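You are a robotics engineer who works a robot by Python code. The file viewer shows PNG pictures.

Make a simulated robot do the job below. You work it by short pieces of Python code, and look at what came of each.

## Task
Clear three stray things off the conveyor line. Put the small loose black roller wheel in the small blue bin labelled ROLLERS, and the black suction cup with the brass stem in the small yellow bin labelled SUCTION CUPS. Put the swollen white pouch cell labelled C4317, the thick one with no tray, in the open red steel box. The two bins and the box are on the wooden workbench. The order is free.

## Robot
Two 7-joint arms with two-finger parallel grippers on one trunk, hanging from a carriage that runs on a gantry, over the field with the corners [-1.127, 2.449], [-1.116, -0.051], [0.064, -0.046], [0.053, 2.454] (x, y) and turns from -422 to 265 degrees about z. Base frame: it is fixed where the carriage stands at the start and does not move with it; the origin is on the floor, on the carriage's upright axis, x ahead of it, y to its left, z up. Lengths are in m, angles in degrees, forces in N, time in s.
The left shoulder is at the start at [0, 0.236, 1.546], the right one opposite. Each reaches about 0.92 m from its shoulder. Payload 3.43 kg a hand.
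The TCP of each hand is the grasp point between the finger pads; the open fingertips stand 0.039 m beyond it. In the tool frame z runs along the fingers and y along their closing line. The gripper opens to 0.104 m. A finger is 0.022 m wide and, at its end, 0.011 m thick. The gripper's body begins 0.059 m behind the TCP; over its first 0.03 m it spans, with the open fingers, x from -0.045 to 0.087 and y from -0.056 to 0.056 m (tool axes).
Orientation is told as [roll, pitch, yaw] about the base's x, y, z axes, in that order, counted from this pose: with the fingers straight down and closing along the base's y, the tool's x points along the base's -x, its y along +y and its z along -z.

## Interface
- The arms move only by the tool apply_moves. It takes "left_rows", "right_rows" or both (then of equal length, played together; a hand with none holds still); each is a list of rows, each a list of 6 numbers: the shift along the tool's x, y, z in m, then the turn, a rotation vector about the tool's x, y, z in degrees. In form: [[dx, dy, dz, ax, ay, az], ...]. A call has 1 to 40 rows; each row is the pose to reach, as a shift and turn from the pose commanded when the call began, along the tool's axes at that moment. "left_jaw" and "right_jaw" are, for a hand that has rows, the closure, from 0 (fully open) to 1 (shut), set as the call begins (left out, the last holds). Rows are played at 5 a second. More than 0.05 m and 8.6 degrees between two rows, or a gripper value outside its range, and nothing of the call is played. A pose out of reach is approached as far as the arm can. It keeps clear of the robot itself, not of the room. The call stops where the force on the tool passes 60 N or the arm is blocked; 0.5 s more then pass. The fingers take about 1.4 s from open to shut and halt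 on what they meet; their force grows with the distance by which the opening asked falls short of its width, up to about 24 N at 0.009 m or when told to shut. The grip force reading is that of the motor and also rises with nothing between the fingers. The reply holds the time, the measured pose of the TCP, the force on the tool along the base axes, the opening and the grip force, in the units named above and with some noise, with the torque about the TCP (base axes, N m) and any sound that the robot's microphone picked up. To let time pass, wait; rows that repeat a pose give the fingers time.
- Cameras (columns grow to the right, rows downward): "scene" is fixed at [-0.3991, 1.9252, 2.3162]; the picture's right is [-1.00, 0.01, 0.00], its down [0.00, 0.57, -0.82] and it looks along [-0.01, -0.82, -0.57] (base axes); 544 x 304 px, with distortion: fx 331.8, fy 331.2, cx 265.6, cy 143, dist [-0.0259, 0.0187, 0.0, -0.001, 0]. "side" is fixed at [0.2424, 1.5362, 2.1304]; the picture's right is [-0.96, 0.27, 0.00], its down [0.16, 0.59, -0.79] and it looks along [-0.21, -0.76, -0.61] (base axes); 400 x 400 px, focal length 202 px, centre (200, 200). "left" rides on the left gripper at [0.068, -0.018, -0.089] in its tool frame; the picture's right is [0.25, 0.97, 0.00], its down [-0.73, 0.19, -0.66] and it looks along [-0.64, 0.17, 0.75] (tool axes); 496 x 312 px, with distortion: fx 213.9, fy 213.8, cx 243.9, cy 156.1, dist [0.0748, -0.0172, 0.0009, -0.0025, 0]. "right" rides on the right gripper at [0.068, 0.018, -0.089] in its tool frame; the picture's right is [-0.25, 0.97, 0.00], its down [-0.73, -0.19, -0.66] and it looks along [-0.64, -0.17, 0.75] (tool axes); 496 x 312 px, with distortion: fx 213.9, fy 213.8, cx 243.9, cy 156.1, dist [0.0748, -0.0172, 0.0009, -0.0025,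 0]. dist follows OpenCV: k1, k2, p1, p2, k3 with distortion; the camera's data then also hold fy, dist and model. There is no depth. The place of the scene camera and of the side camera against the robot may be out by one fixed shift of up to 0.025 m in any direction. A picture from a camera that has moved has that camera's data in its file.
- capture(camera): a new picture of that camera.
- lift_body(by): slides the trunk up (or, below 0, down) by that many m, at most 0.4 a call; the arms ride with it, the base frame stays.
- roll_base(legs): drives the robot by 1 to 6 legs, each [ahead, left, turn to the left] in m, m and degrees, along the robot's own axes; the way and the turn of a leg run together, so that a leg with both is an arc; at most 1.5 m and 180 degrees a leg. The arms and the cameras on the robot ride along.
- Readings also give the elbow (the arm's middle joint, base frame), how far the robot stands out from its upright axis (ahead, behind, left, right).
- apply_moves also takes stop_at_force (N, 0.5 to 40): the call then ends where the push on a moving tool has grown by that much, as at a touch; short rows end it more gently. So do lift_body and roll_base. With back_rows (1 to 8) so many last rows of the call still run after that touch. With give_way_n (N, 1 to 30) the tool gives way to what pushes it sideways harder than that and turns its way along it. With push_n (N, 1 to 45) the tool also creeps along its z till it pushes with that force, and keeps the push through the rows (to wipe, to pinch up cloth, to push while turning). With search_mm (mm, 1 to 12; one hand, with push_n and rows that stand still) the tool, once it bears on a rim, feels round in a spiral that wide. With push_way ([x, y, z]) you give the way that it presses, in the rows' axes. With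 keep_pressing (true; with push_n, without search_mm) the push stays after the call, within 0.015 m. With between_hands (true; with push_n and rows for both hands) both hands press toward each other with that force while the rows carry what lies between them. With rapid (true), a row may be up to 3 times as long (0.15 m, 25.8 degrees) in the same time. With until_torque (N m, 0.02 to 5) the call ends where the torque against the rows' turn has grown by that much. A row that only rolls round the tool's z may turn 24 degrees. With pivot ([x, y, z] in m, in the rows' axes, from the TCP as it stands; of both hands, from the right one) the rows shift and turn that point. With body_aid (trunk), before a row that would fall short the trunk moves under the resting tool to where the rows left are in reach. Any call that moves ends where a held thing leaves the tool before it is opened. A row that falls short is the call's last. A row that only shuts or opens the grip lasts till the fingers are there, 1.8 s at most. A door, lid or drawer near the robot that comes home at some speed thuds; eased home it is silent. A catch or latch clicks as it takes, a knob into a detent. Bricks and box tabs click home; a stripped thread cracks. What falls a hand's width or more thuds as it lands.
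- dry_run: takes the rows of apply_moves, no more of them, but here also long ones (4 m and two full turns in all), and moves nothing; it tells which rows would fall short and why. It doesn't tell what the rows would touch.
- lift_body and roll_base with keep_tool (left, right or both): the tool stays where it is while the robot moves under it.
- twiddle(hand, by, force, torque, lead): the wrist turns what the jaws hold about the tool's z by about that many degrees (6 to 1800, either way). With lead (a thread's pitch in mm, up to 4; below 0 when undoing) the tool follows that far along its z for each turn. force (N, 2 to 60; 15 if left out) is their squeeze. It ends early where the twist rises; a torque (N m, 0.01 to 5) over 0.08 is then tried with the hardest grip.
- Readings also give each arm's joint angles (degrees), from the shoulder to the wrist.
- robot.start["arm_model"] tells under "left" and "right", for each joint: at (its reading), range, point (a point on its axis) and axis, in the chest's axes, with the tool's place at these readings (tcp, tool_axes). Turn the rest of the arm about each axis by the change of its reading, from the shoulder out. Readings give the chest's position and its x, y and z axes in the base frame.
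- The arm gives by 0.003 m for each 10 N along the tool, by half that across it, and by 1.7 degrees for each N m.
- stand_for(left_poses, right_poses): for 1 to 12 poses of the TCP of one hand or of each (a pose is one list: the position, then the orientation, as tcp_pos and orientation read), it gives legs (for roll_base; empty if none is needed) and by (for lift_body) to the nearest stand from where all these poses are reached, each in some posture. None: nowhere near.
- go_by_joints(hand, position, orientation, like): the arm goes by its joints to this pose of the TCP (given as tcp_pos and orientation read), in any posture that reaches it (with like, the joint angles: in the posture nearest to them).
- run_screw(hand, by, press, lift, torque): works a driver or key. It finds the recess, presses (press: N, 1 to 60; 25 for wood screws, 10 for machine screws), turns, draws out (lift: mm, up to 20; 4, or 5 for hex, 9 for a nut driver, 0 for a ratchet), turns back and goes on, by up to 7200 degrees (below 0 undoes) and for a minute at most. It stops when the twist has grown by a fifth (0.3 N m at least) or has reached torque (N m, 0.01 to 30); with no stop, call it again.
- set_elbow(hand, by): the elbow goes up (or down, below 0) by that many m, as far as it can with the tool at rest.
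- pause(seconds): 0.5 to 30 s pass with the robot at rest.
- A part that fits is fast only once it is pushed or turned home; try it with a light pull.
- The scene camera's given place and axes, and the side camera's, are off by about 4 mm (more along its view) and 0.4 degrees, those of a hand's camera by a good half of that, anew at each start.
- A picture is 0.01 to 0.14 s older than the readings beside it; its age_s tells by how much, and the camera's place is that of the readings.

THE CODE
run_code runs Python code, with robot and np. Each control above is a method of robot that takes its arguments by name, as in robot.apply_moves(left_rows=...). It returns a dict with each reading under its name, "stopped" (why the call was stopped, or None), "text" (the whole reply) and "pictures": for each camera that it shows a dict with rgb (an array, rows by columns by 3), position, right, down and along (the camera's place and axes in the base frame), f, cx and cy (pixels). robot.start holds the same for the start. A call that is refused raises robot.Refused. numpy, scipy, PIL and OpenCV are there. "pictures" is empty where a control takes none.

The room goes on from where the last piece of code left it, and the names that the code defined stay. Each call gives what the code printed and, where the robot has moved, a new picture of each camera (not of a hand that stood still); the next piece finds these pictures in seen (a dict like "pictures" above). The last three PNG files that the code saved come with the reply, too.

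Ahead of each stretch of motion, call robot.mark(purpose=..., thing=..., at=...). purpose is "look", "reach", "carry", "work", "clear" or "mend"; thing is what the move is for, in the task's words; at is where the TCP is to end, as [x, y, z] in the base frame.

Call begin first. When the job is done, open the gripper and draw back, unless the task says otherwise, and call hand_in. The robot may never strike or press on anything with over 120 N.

Request:
begin()

```text
The code runs in /workdir/runs/start0.
clock: 0.0
left_tcp_pos: [0.5126, 0.198, 1.1861]
left_orientation: [0.1, 0.1, 0.1]
left_contact_force: [-0.1, 0.7, 0.4]
left_moment: [0.01, -0.03, 0.02]
left_gripper_width: 0.1039
left_grasp_force: 0.0
left_joint angles: [-4.2, 13.3, 20.0, 81.9, 114.6, 154.2, 118.8]
left_elbow: [0.1572, 0.2234, 1.2746]
right_tcp_pos: [0.3102, -0.5074, 1.2003]
right_orientation: [0.0, 0.0, 0.1]
right_contact_force: [0.4, 1.0, 0.4]
right_moment: [-0.01, 0.01, 0.01]
right_gripper_width: 0.1039
right_grasp_force: 0.1
right_joint angles: [41.1, -26.3, 62.4, 78.4, 116.0, 152.6, 74.8]
right_elbow: [0.0423, -0.2715, 1.2908]
trunk travel left (down, up): [-0.559, 0.081]
robot x, y, heading: [-0.0015, 0.0026, -0.1]
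stands out: [0.575, 0.143, 0.312, 0.573]
chest position: [0.0005, 0.0002, 1.5447]
chest axes: [[1.0, 0.0, 0.0], [0.0, 1.0, 0.0], [0.0, 0.0, 1.0]]
at 0 s; pictures: scene, right, left, side
```

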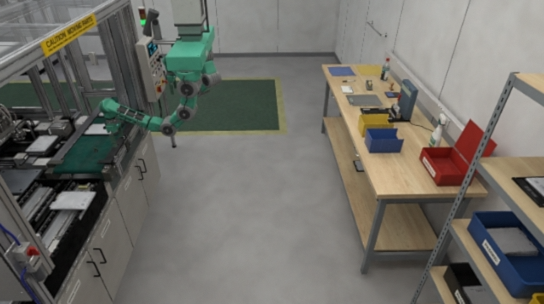

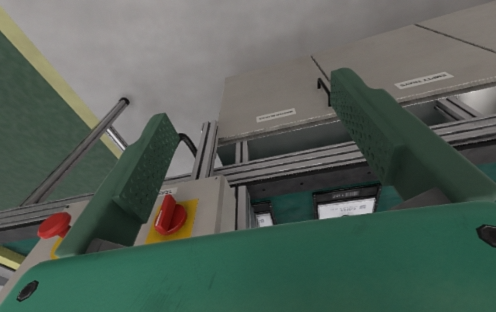

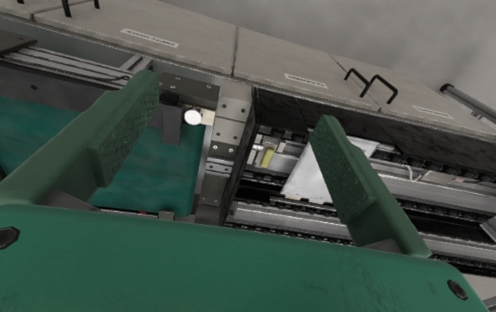

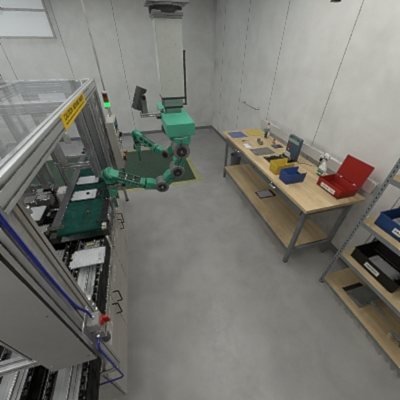

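```python
from PIL import Image
import cv2
print(robot.start.keys())
P=robot.start['pictures']
for k,v in P.items():
    print(k,{a:(b if a!='rgb' else b.shape) for a,b in v.items()})
print(robot.start['arm_model'])
def zoom(p,box,s,name):
    im=Image.fromarray(np.asarray(p['rgb'] if isinstance(p,dict) else p).astype(np.uint8))
    if box: im=im.crop(box)
    im.resize((int(im.width*s),int(im.height*s)),Image.BICUBIC).save(name)
zoom(P['scene'],(0,80,180,260),6,'a.png')
zoom(P['side'],(0,150,150,310),7,'b.png')
zoom(P['left'],None,3,'c.png')
```

```text
dict_keys(['stopped', 'text', 'clock', 'left_tcp_pos', 'left_orientation', 'left_contact_force', 'left_moment', 'left_gripper_width', 'left_grasp_force', 'left_joint angles', 'left_elbow', 'right_tcp_pos', 'right_orientation', 'right_contact_force', 'right_moment', 'right_gripper_width', 'right_grasp_force', 'right_joint angles', 'right_elbow', 'trunk travel left (down, up)', 'robot x, y, heading', 'stands out', 'chest position', 'chest axes', 'pictures', 'arm_model'])
scene {'position': array([-0.3991,  1.9252,  2.3162]), 'right': array([-1.    ,  0.0073,  0.    ]), 'down': array([ 0.0041,  0.5656, -0.8247]), 'along': array([-0.006 , -0.8247, -0.5656]), 'f': 331.8, 'cx': 265.6, 'cy': 143.0, 'fy': 331.2, 'dist': array([-0.0259,  0.0187,  0.    , -0.001 ,  0.    ]), 'model': 'radial', 'age_s': 0.093, 'rgb': (304, 544, 3)}
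right {'position': array([ 0.2422, -0.489 ,  1.2893]), 'right': array([2.526e-01, 9.676e-01, 4.000e-04]), 'down': array([ 0.7299, -0.1908,  0.6564]), 'along': array([ 0.6351, -0.1655, -0.7544]), 'f': 213.9, 'cx': 243.9, 'cy': 156.1, 'fy': 213.8, 'dist': array([ 0.0748, -0.0172,  0.0009, -0.0025,  0.    ]), 'model': 'radial', 'age_s': 0.043, 'rgb': (312, 496, 3)}
left {'position': array([0.4441, 0.1811, 1.274 ]), 'right': array([-2.540e-01,  9.672e-01,  9.000e-04]), 'down': array([0.7297, 0.191 , 0.6564]), 'along': array([ 0.6348,  0.1674, -0.7543]), 'f': 213.9, 'cx': 243.9, 'cy': 156.1, 'fy': 213.8, 'dist': array([ 0.0748, -0.0172,  0.0009, -0.0025,  0.    ]), 'model': 'radial', 'age_s': 0.023, 'rgb': (312, 496, 3)}
side {'position': array([0.2424, 1.5362, 2.1304]), 'right': array([-0.9635,  0.2675,  0.    ]), 'down': array([ 0.1642,  0.5915, -0.7894]), 'along': array([-0.2112, -0.7606, -0.6139]), 'f': 202.3, 'cx': 200.0, 'cy': 200.0, 'age_s': 0.06, 'rgb': (400, 400, 3)}
{'left': {'at': [-4.21, 13.27, 20.0, 81.88, 114.62, 154.19, 118.83], 'range': [[-107.0, 107.0], [-66.0, 124.0], [-26.0, 95.0], [2.0, 147.0], [-164.0, 164.0], [-164.0, 164.0], [-172.0, 172.0]], 'point': [[0.0, 0.2359, 0.1028], [0.0, 0.2359, 0.0], [0.037, 0.2332, -0.1574], [0.1568, 0.2244, -0.272], [0.2814, 0.2152, -0.2548], [0.5126, 0.1982, -0.1459], [0.5126, 0.1982, -0.2159]], 'axis': [[0.0, 0.0, 1.0], [-0.0734, -0.9973, 0.0], [-0.0734, -0.9973, 0.0], [-0.0734, -0.9973, 0.0], [-0.9028, 0.0665, -0.4249], [-0.7586, 0.4176, 0.5001], [0.0, 0.0001, 1.0]], 'slides': [False, False, False, False, False, False, False], 'tcp': [0.5127, 0.1981, -0.3604], 'tool_axes': [[-1.0, 0.0, 0.0], [0.0, 1.0, -0.0001], [0.0, -0.0001, -1.0]]}, 'right': {'at': [41.14, -26.27, 62.41, 78.44, 115.98, 152.62, 74.84], 'range': [[-107.0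, 107.0], [-66.0, 124.0], [-26.0, 95.0], [2.0, 147.0], [-164.0, 164.0], [-164.0, 164.0], [-172.0, 172.0]], 'point': [[0.0, -0.2359, 0.1028], [0.0, -0.2359, 0.0], [-0.0539, -0.1888, -0.145], [0.0407, -0.2715, -0.2534], [0.135, -0.3538, -0.2374], [0.3104, -0.5071, -0.1309], [0.3105, -0.5071, -0.2009]], 'axis': [[0.0, 0.0, -1.0], [-0.6578, -0.7532, 0.0], [-0.6578, -0.7532, 0.0], [-0.6578, -0.7532, 0.0], [0.6849, -0.5982, 0.4159], [0.8359, -0.2265, -0.4999], [0.0003, -0.0001, -1.0]], 'slides': [False, False, False, False, False, False, False], 'tcp': [0.3105, -0.5071, -0.3454], 'tool_axes': [[-1.0, 0.0, -0.0003], [0.0, 1.0, -0.0001], [0.0003, -0.0001, -1.0]]}}
at 0 s; pictures: a.png, b.png, c.png
```

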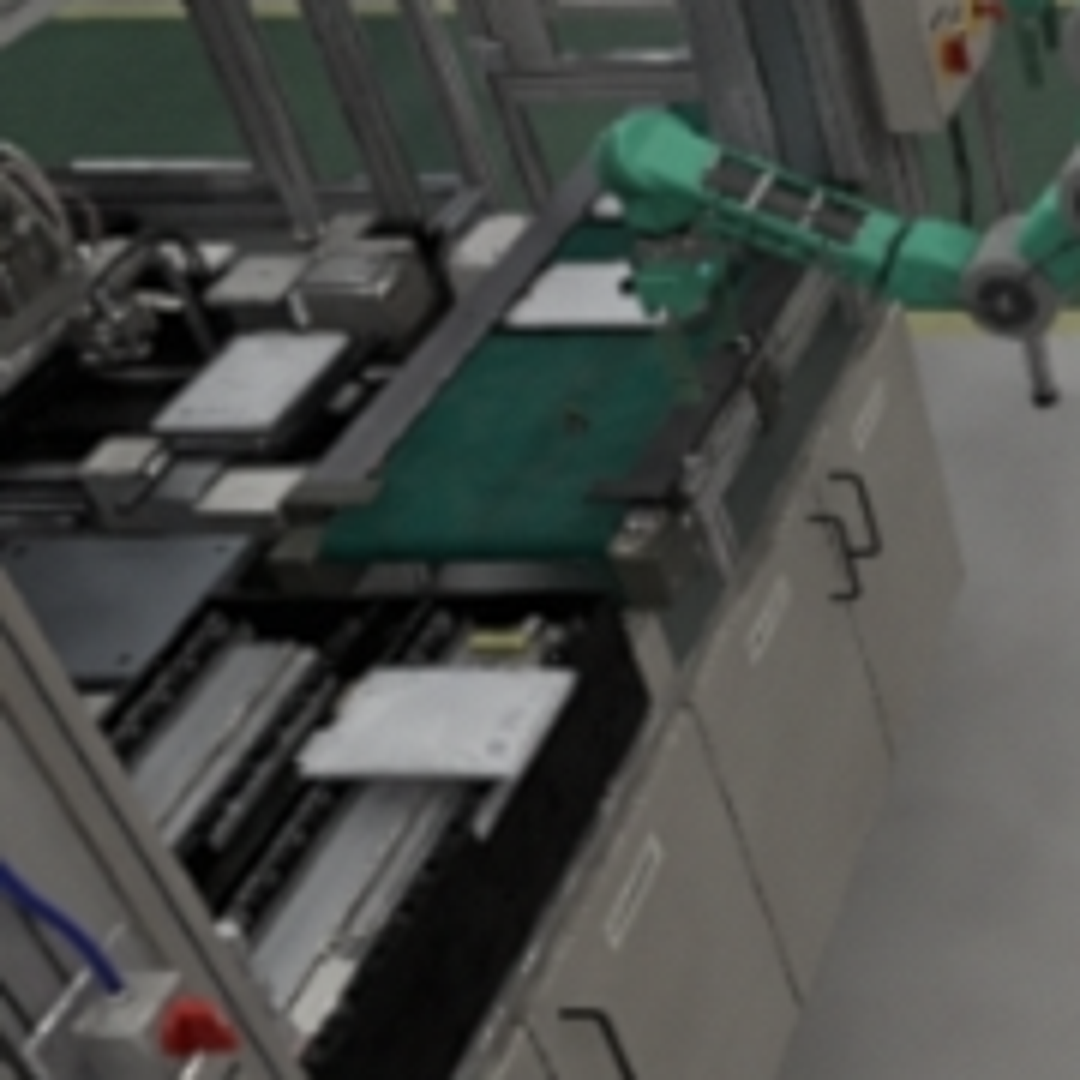

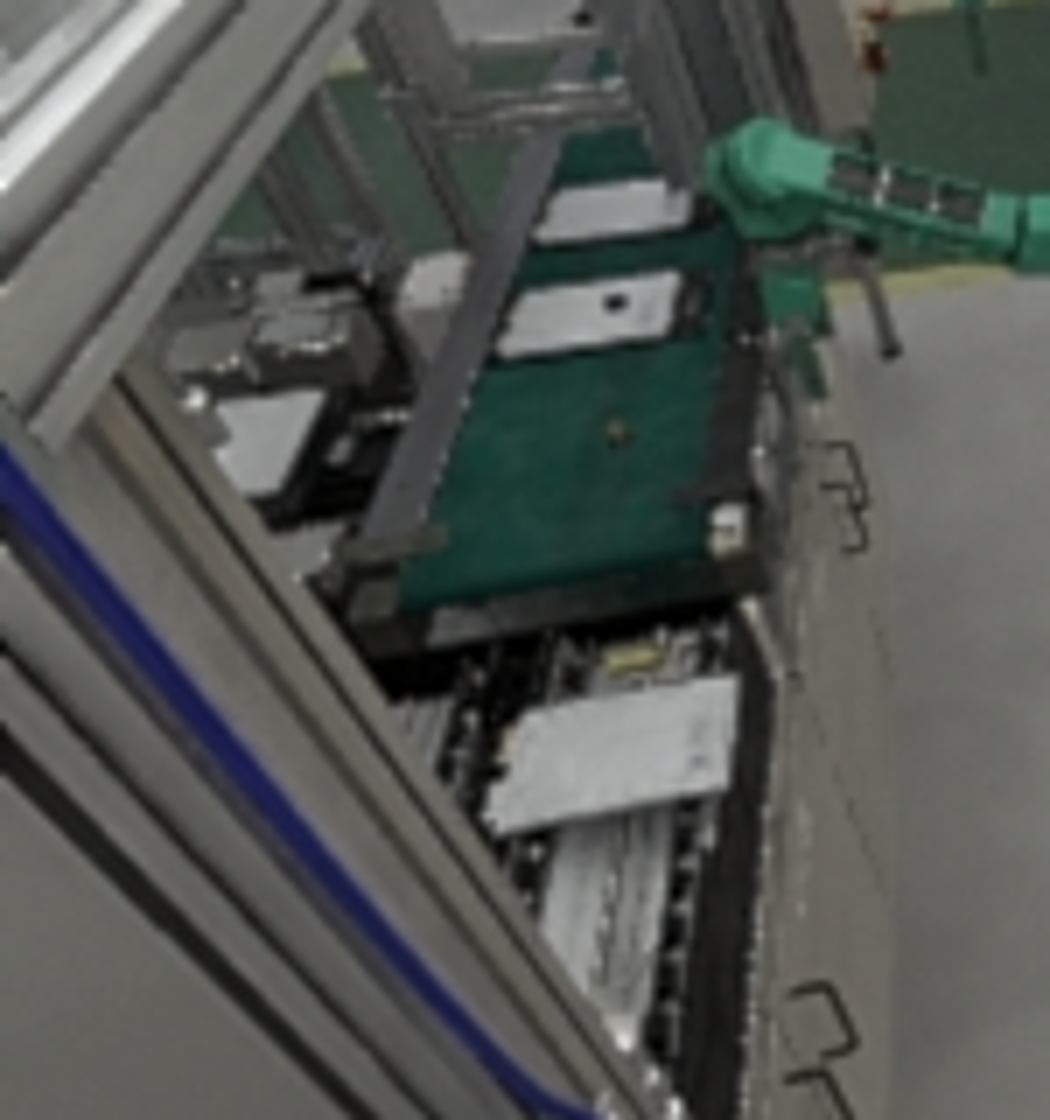

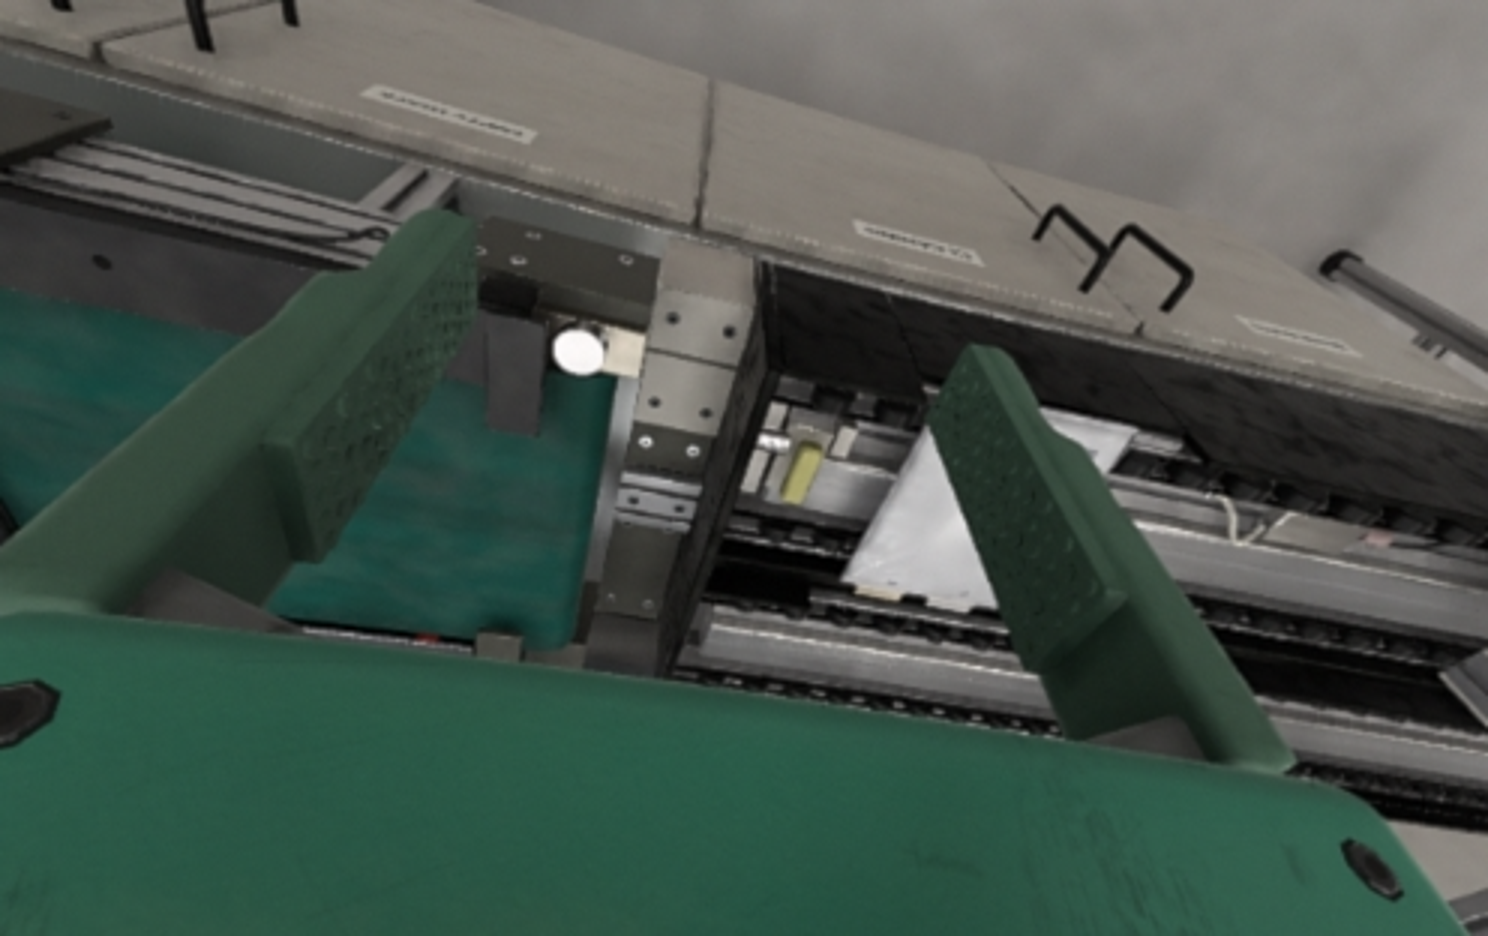

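```python
def cap(c,n=1):
    ps=[robot.capture(camera=c)['pictures'][c] for i in range(n)]
    p=dict(ps[-1]); p['rgb']=np.mean([q['rgb'].astype(float) for q in ps],0)
    for k in ('position','right','down','along'): p[k]=np.mean([q[k] for q in ps],0)
    return p
def KD(p):
    return np.array([[p['f'],0,p['cx']],[0,p.get('fy',p['f']),p['cy']],[0,0,1.]]), np.array(p.get('dist',np.zeros(5)),float)
def Rc(p): return np.array([p['right'],p['down'],p['along']]).T
def ray(p,u,v):
    K,D=KD(p); x=cv2.undistortPoints(np.array([[[u,v]]],float),K,D)[0,0]
    d=Rc(p)@np.array([x[0],x[1],1]); return np.array(p['position']),d/np.linalg.norm(d)
def onz(p,u,v,z):
    o,d=ray(p,u,v); return o+d*(z-o[2])/d[2]
def proj(p,X):
    K,D=KD(p); X=np.atleast_2d(X).astype(float); c=(X-p['position'])@np.linalg.inv(Rc(p)).T
    return cv2.projectPoints(c,np.zeros(3),np.zeros(3),K,D)[0].reshape(-1,2)
def tri(*obs):
    A=np.zeros((3,3));b=np.zeros(3);rs=[ray(*o) for o in obs]
    for o,d in rs:
        M=np.eye(3)-np.outer(d,d);A+=M;b+=M@o
    X=np.linalg.solve(A,b)
    return X.round(4),[round(float(np.linalg.norm(np.cross(X-o,d))),4) for o,d in rs]
def zoom(p,box,s,name,g=1.0):
    a=np.asarray(p['rgb'] if isinstance(p,dict) else p).astype(float)
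    a=255*(a/255)**g
    im=Image.fromarray(np.clip(a,0,255).astype(np.uint8))
    if box: im=im.crop(box)
    im.resize((int(im.width*s),int(im.height*s)),Image.LANCZOS).save(name)
def uz(box,s,x,y): return (box[0]+x/s-0.5, box[1]+y/s-0.5)
np.set_printoptions(suppress=True,precision=4)
S0=cap('scene',8);D0=cap('side',8);L0=cap('left',6);R0=cap('right',6)
zoom(S0,(320,50,520,220),6,'a.png',.8)
zoom(D0,(215,115,385,225),7,'b.png',.8)
zoom(R0,None,3,'c.png',.7)
```

```text
at 0 s; pictures: a.png, b.png, c.png
```

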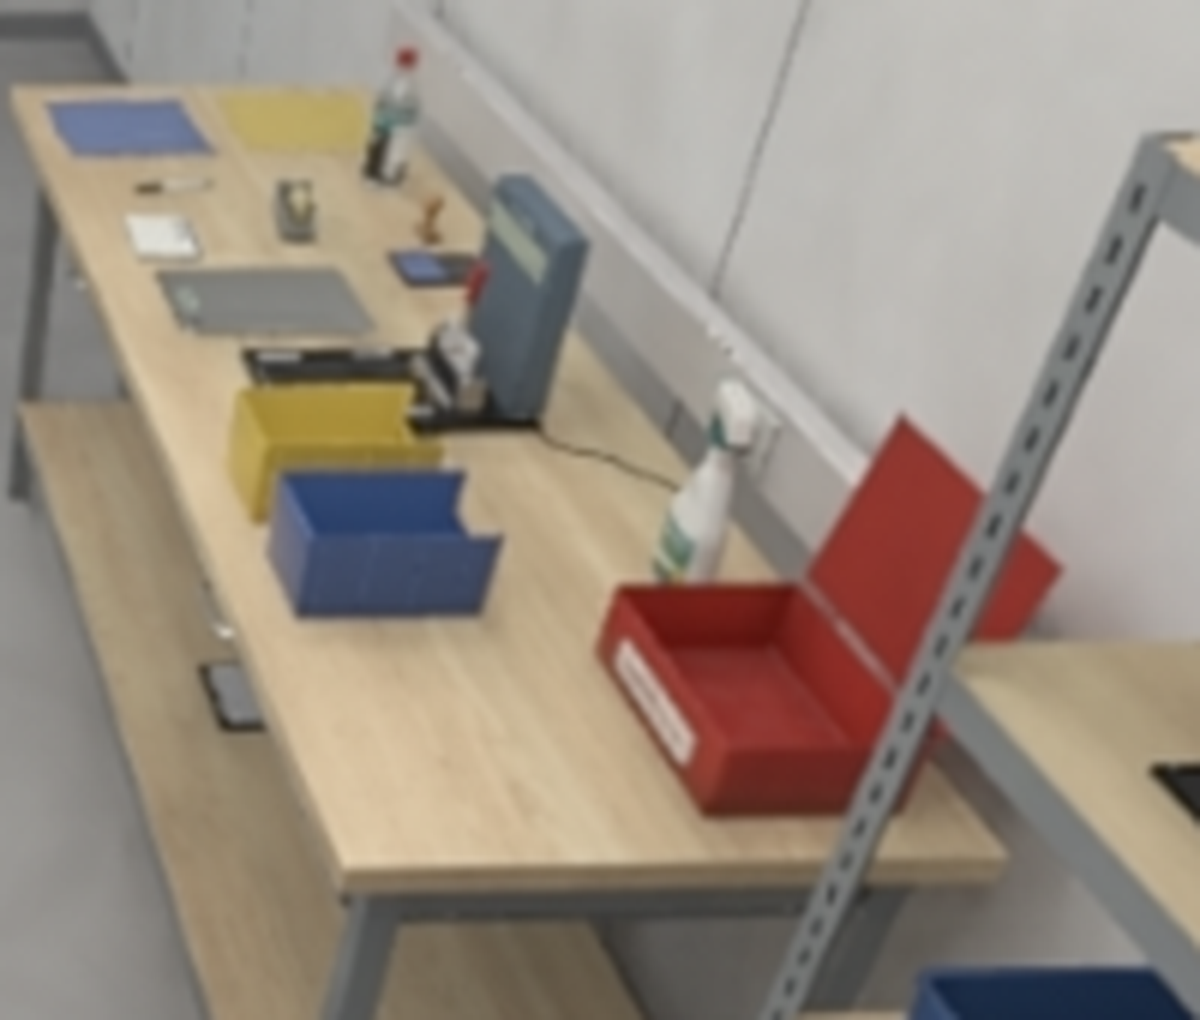

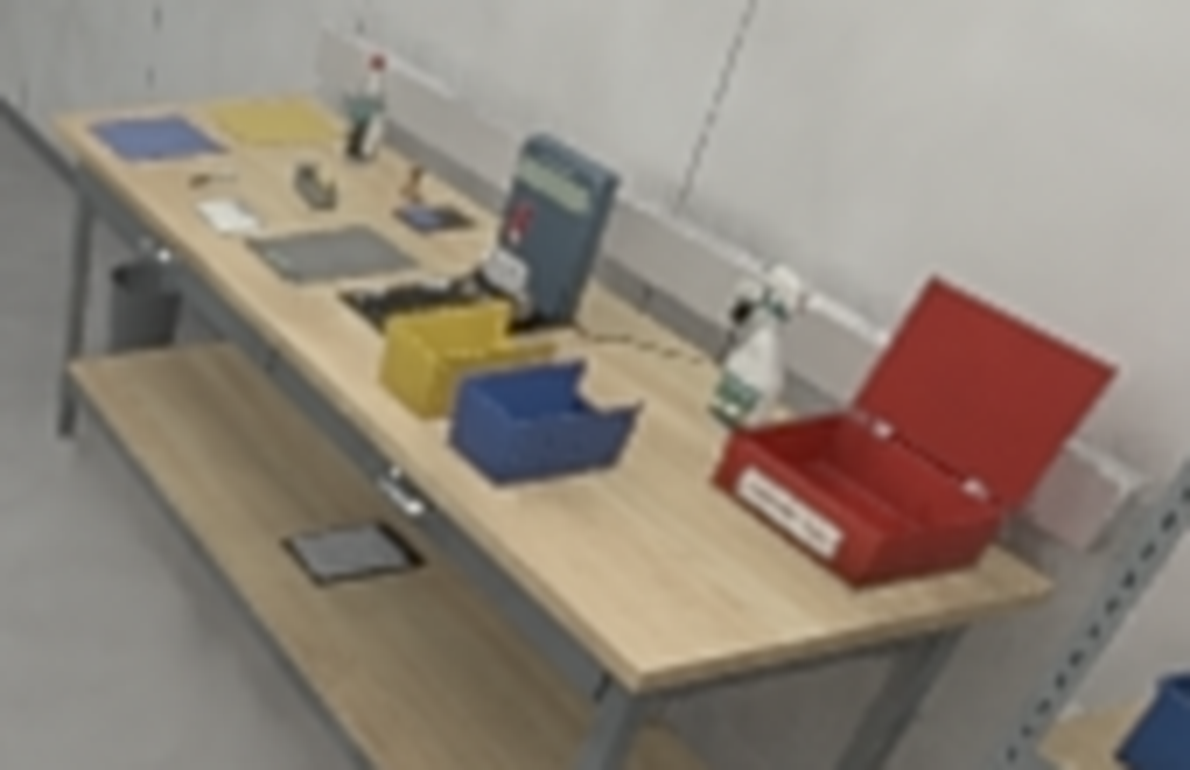

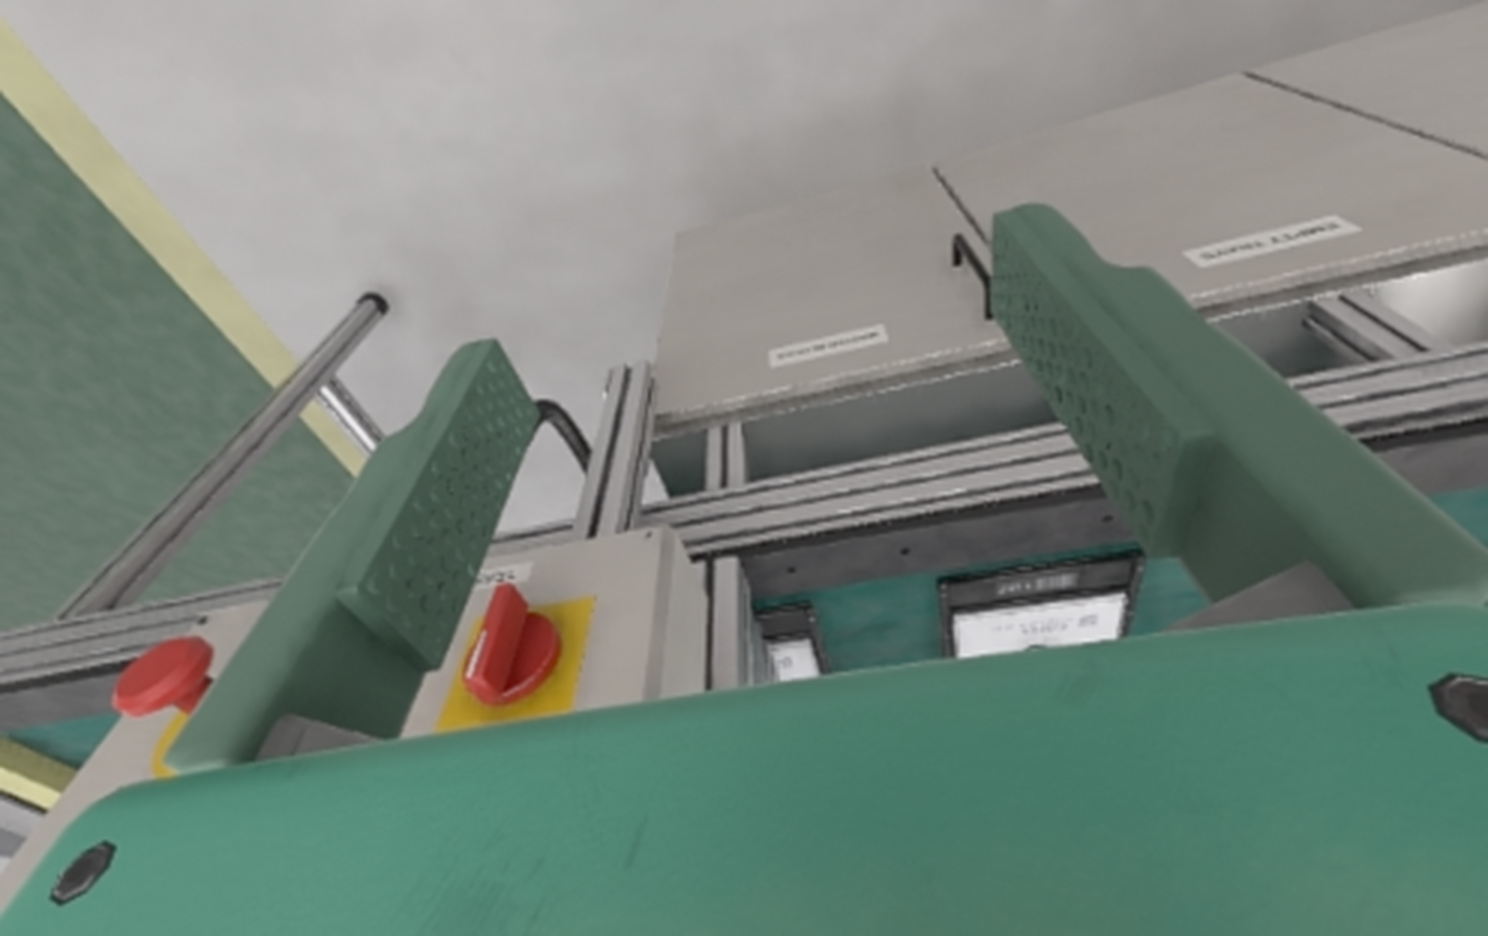

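```python
bS=(40,105,140,225);bD=(50,160,130,280)
zoom(S0,bS,10,'a.png',.7)
zoom(D0,bD,10,'b.png',.7)
zoom(L0,(230,100,430,240),6,'c.png',.7)
bs=(320,50);bd=(215,115)
def T(a,b): return tri((S0,*uz(bs,6,*a)),(D0,*uz(bd,7,*b)))
for n,a,b in [('bench near front',(343,868),(640,678)),('bench near back',(1005,855),(1052,583)),('bench far front',(12,90),(55,118)),
 ('red top FL',(617,587),(735,433)),('red top BL',(803,585),(852,412)),('red top FR',(727,750),(882,542)),('red bot FR',(705,812),(857,588)),('lid L',(903,413),(935,277)),('lid R',(1062,570),(1117,370)),
 ('blue top FL',(281,474),(461,380)),('blue top BL',(465,471),(584,362)),('blue top FR',(314,537),(511,424)),('blue top BR',(502,537),(641,404)),('blue bot FR',(297,615),(497,484)),('blue bot BR',(482,613),(618,462)),
 ('yel top FL',(241,390),(390,318)),('yel top BL',(413,386),(508,302)),('yel top BR',(445,447),(555,345)),('yel top FR',(268,450),(438,360))]:
    print(n,T(a,b))
```

```text
bench near front (array([-1.1013,  0.4163,  0.8838]), [0.0058, 0.0058])
bench near back (array([-1.7995,  0.411 ,  0.8942]), [0.0027, 0.0027])
bench far front (array([-1.0715, -1.7395,  0.9079]), [0.0056, 0.0056])
red top FL (array([-1.494 ,  0.0756,  1.0011]), [0.004, 0.004])
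red top BL (array([-1.7094,  0.0769,  1.0044]), [0.0034, 0.0034])
red top FR (array([-1.498 ,  0.3592,  0.9924]), [0.0055, 0.0055])
red bot FR (array([-1.5018,  0.3564,  0.907 ]), [0.0036, 0.0036])
lid L (array([-1.7485,  0.0742,  1.2285]), [0.0061, 0.0061])
lid R (array([-1.7589,  0.3602,  1.221 ]), [0.0038, 0.0038])
blue top FL (array([-1.1624, -0.1556,  1.015 ]), [0.001, 0.001])
blue top BL (array([-1.3931, -0.1582,  1.0147]), [0.0028, 0.0028])
blue top FR (array([-1.1708, -0.0293,  1.0051]), [0.0012, 0.0012])
blue top BR (array([-1.388 , -0.0121,  1.016 ]), [0.0009, 0.0009])
blue bot FR (array([-1.1634, -0.011 ,  0.9058]), [0.0005, 0.0005])
blue bot BR (array([-1.3929, -0.0191,  0.9022]), [0.0009, 0.0009])
yel top FL (array([-1.1663, -0.3753,  1.0135]), [0.0023, 0.0023])
yel top BL (array([-1.3943, -0.3709,  1.0186]), [0.0003, 0.0003])
yel top BR (array([-1.3945, -0.2328,  1.0061]), [0.0014, 0.0014])
yel top FR (array([-1.1639, -0.2229,  1.0124]), [0.002, 0.002])
at 0 s; pictures: a.png, b.png, c.png
```

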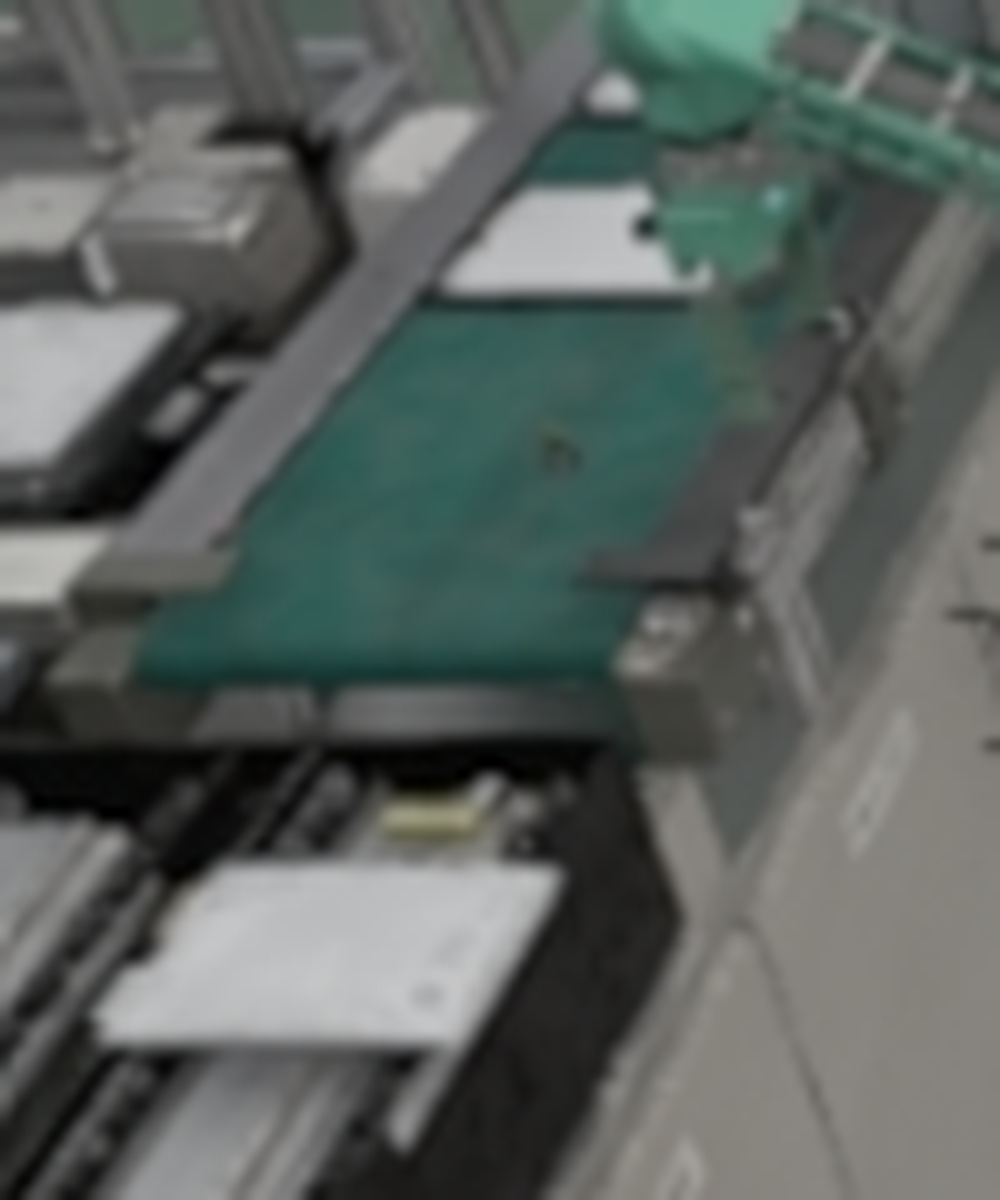

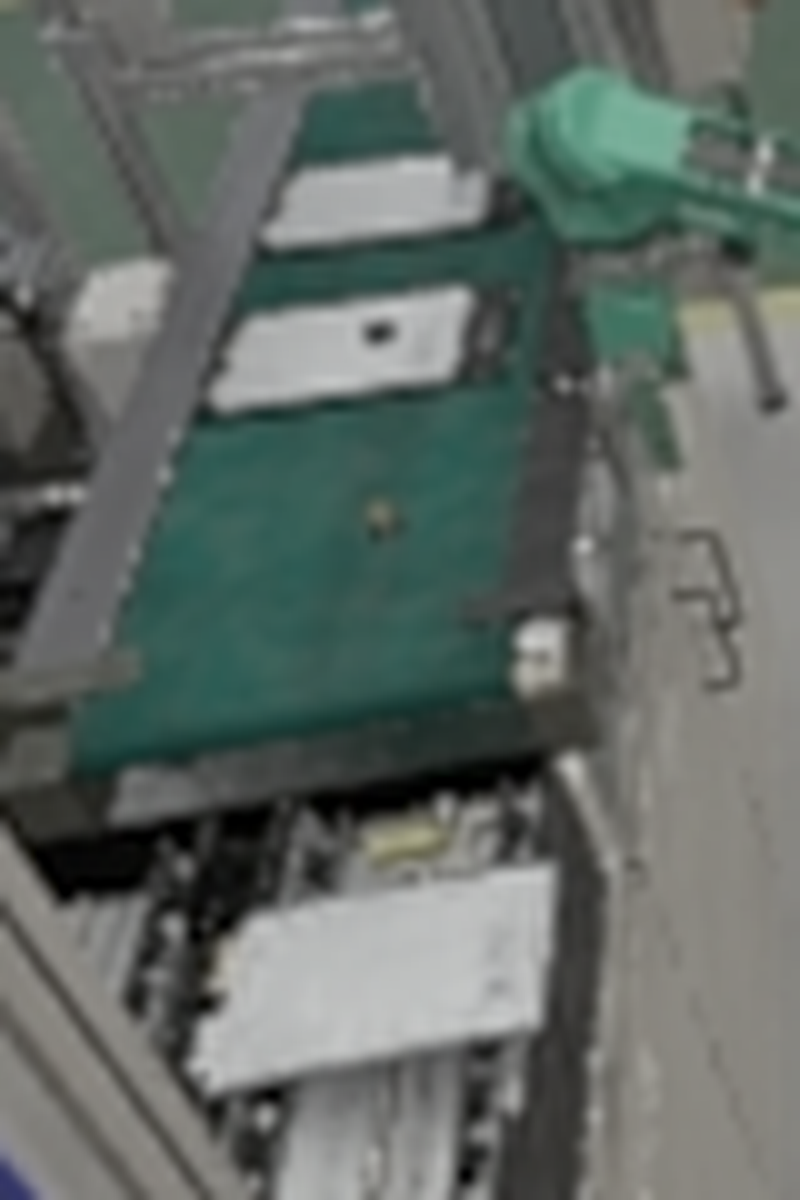

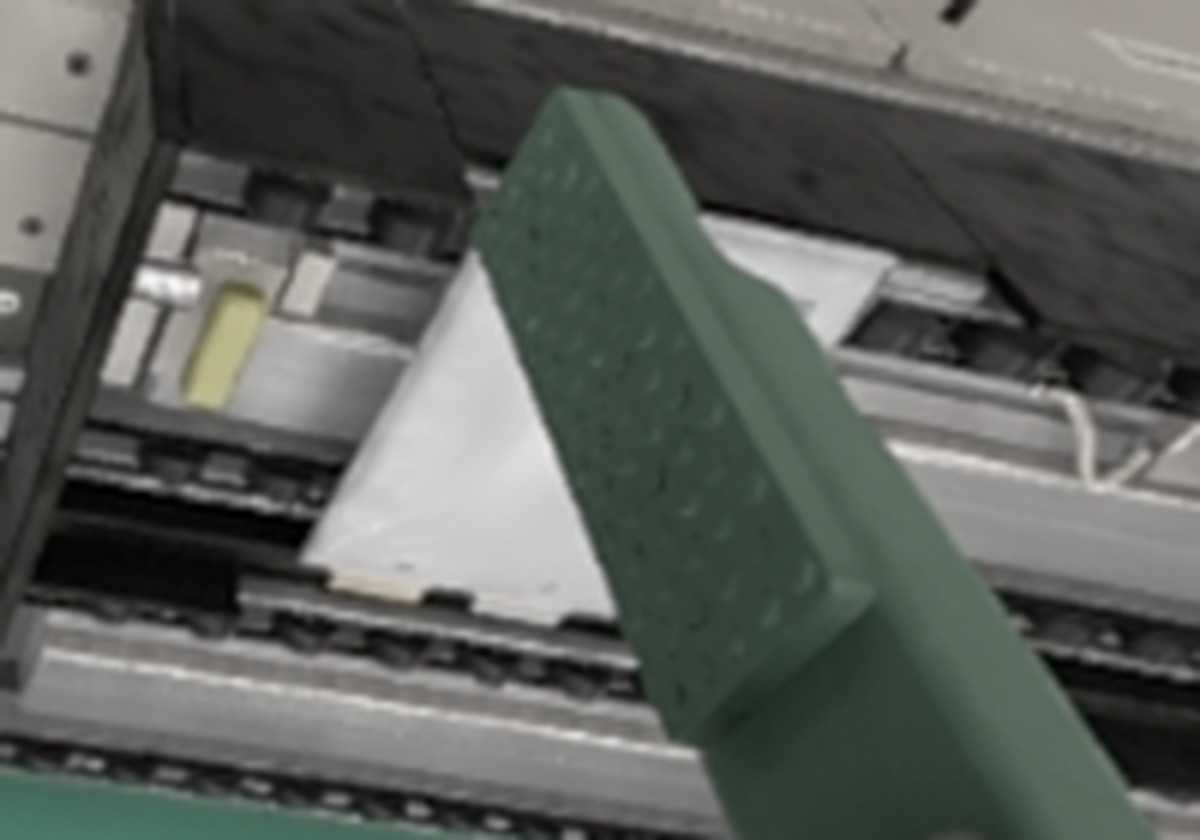

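```python
bL=(230,100)
def T2(a,b,c=None):
    o=[(S0,*uz(bS,10,*a)),(D0,*uz(bD,10,*b))]
    if c: o.append((L0,*uz(bL,6,*c)))
    return tri(*o)
print('cup',T2((560,457),(381,522)))
print('roller',T2((648,228),(378,333)))
print('cell far(-y) front',T2((562,868),(556,866)))
print('cell -y back',T2((218,862),(232,915),(303,560)))
print('cell +y front',T2((465,1045),(545,1027),(895,258)))
print('cell +y back',T2((100,1045),(210,1093)))
print('yellow',T2((432,820),(405,842),(225,348)))
print('tab',T2((170,915),(222,965),(375,588)))
print('tray cell +y back',T2((440,292),(210,413)))
print('belt end back',T2((135,680),(75,770)))
print('belt end front',T2((615,680),(515,695)))
print('knob',tri((S0,*uz(bS,10,665,622)),(D0,*uz(bD,10,538,635)),(L0,*uz((0,0),3,578,350))))
print('tray cell front +y',tri((D0,*uz(bD,10,460,378)),(R0,*uz((0,0),3,1126,592))))
print('tray cell front -y',tri((D0,*uz(bD,10,473,288)),(R0,*uz((0,0),3,953,616))))
zoom(S0,(0,0,240,304),4,'a.png',.7)
zoom(D0,(0,50,220,400),4,'b.png',.7)
zoom(R0,(300,170,400,230),10,'c.png',1)
```

```text
cup (array([ 0.8897, -0.1511,  0.8448]), [0.011, 0.011])
roller (array([ 0.9158, -0.4162,  0.8883]), [0.0112, 0.0112])
cell far(-y) front (array([0.694 , 0.3206, 0.8423]), [0.0027, 0.0027])
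cell -y back (array([0.8717, 0.386 , 0.9106]), [0.0086, 0.0239, 0.0157])
cell +y front (array([0.6538, 0.5331, 0.9012]), [0.0081, 0.0141, 0.0066])
cell +y back (array([0.9225, 0.4647, 0.8304]), [0.0041, 0.0041])
yellow (array([0.7737, 0.3199, 0.8872]), [0.0086, 0.02, 0.0116])
tab (array([0.8786, 0.427 , 0.907 ]), [0.0077, 0.018, 0.0105])
tray cell +y back (array([ 1.08  , -0.3731,  0.8517]), [0.0094, 0.0094])
belt end back (array([1.1194, 0.0656, 0.7997]), [0.0086, 0.0086])
belt end front (array([0.7509, 0.1008, 0.8263]), [0.0079, 0.0079])
knob (array([0.6892, 0.1344, 0.9077]), [0.0116, 0.0214, 0.0101])
tray cell front +y (array([ 0.8012, -0.2662,  0.9198]), [0.0121, 0.0121])
tray cell front -y (array([ 0.8036, -0.4189,  0.9227]), [0.0155, 0.0155])
at 0 s; pictures: a.png, b.png, c.png
```

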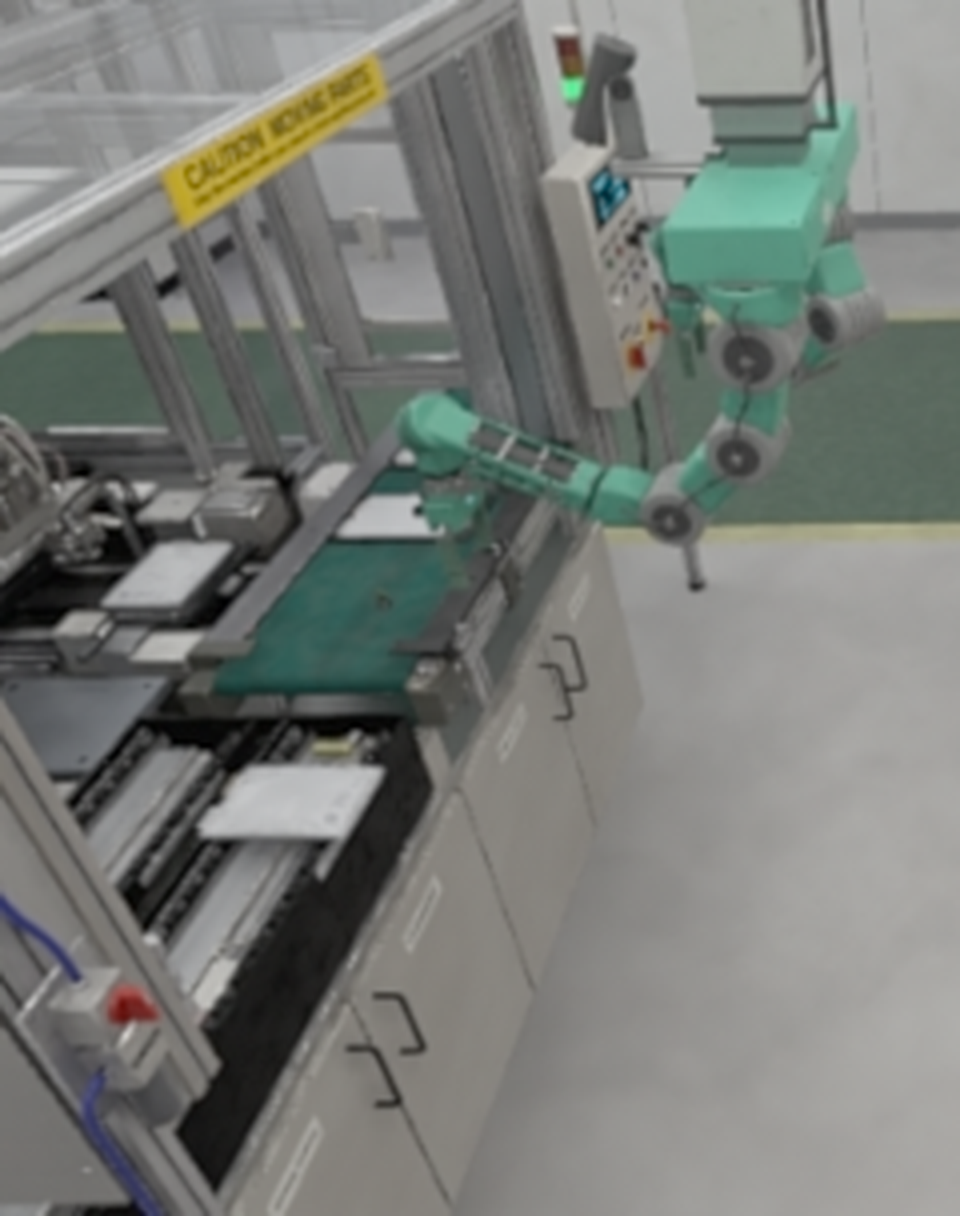

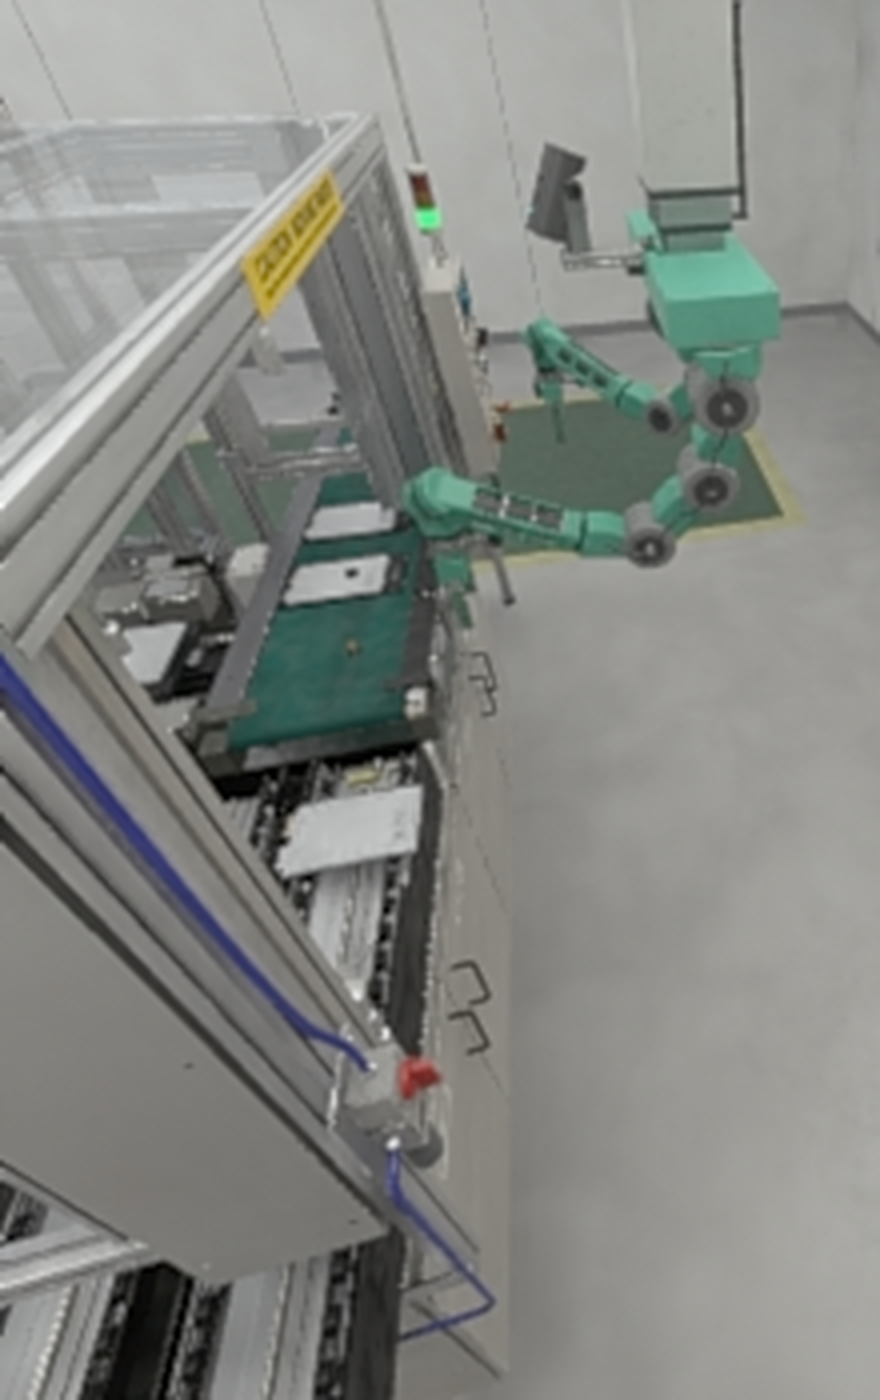

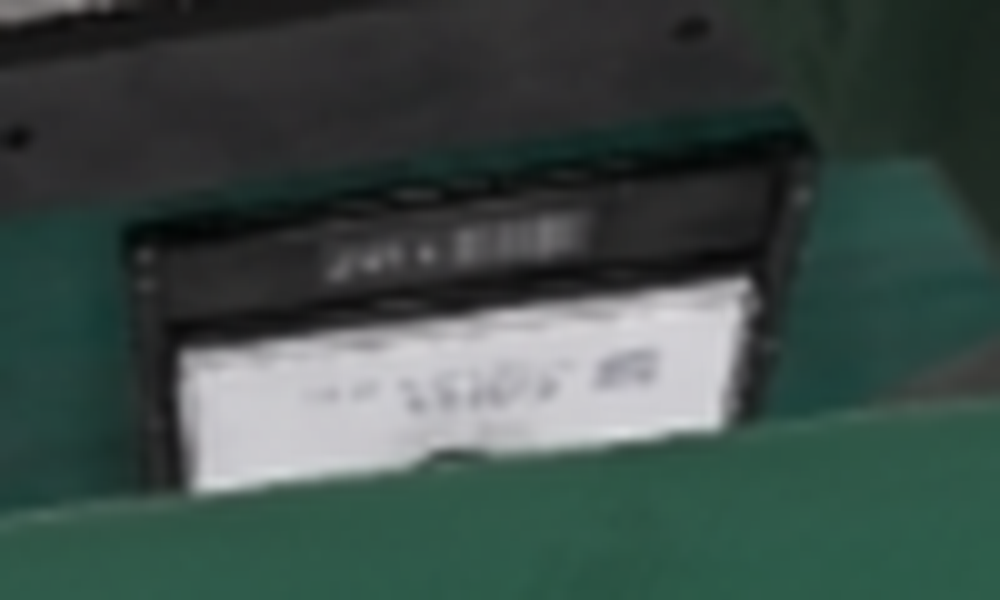

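```python
zoom(S0,(70,150,170,304),8,'a.png',.7)
zoom(D0,(90,120,190,240),10,'b.png',.7)
zoom(S0,(90,55,225,160),9,'c.png',.7)
m=robot.start
for h in ('left','right'):
    t=np.array(m[h+'_tcp_pos'])
    pts=[t+[0,.0575,-.039],t+[0,-.0575,-.039]]+[np.array(p)+m['chest position'] for p in m['arm_model'][h]['point']]
    print(h)
    print(np.c_[pts,(proj(D0,pts)+.5-[90,120])*10,(proj(S0,pts)+.5-[90,55])*9].round(3))
```

```text
left
[[  0.513   0.256   1.147 302.777 888.814 232.039 830.965]
 [  0.513   0.14    1.147 307.709 798.682 290.832 738.618]
 [  0.      0.236   1.648 931.297 157.752 890.644 120.124]
 [  0.      0.236   1.545 939.124 304.237 912.437 279.412]
 [  0.038   0.233   1.387 899.855 509.497 886.558 503.143]
 [  0.157   0.225   1.273 752.209 657.064 732.111 648.468]
 [  0.282   0.215   1.29  581.335 656.073 544.422 620.11 ]
 [  0.513   0.198   1.399 216.892 561.901 164.813 465.136]
 [  0.513   0.198   1.329 243.163 646.053 192.946 558.39 ]]
right
[[   0.31    -0.45     1.161  527.756  419.307  754.078  353.885]
 [   0.31    -0.565    1.161  522.364  371.629  782.329  297.827]
 [   0.      -0.236    1.648  817.441  -38.267 1011.334 -125.15 ]
 [   0.      -0.236    1.545  827.757   85.356 1026.119   12.289]
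 [  -0.053   -0.189    1.4    909.193  258.961 1108.103  219.07 ]
 [   0.041   -0.271    1.291  801.69   344.525 1014.924  303.839]
 [   0.136   -0.354    1.307  690.562  305.053  913.027  243.581]
 [   0.311   -0.507    1.414  478.89   159.483  721.782   52.877]
 [   0.311   -0.507    1.344  492.088  228.481  734.837  131.47 ]]
at 0 s; pictures: a.png, b.png, c.png
```

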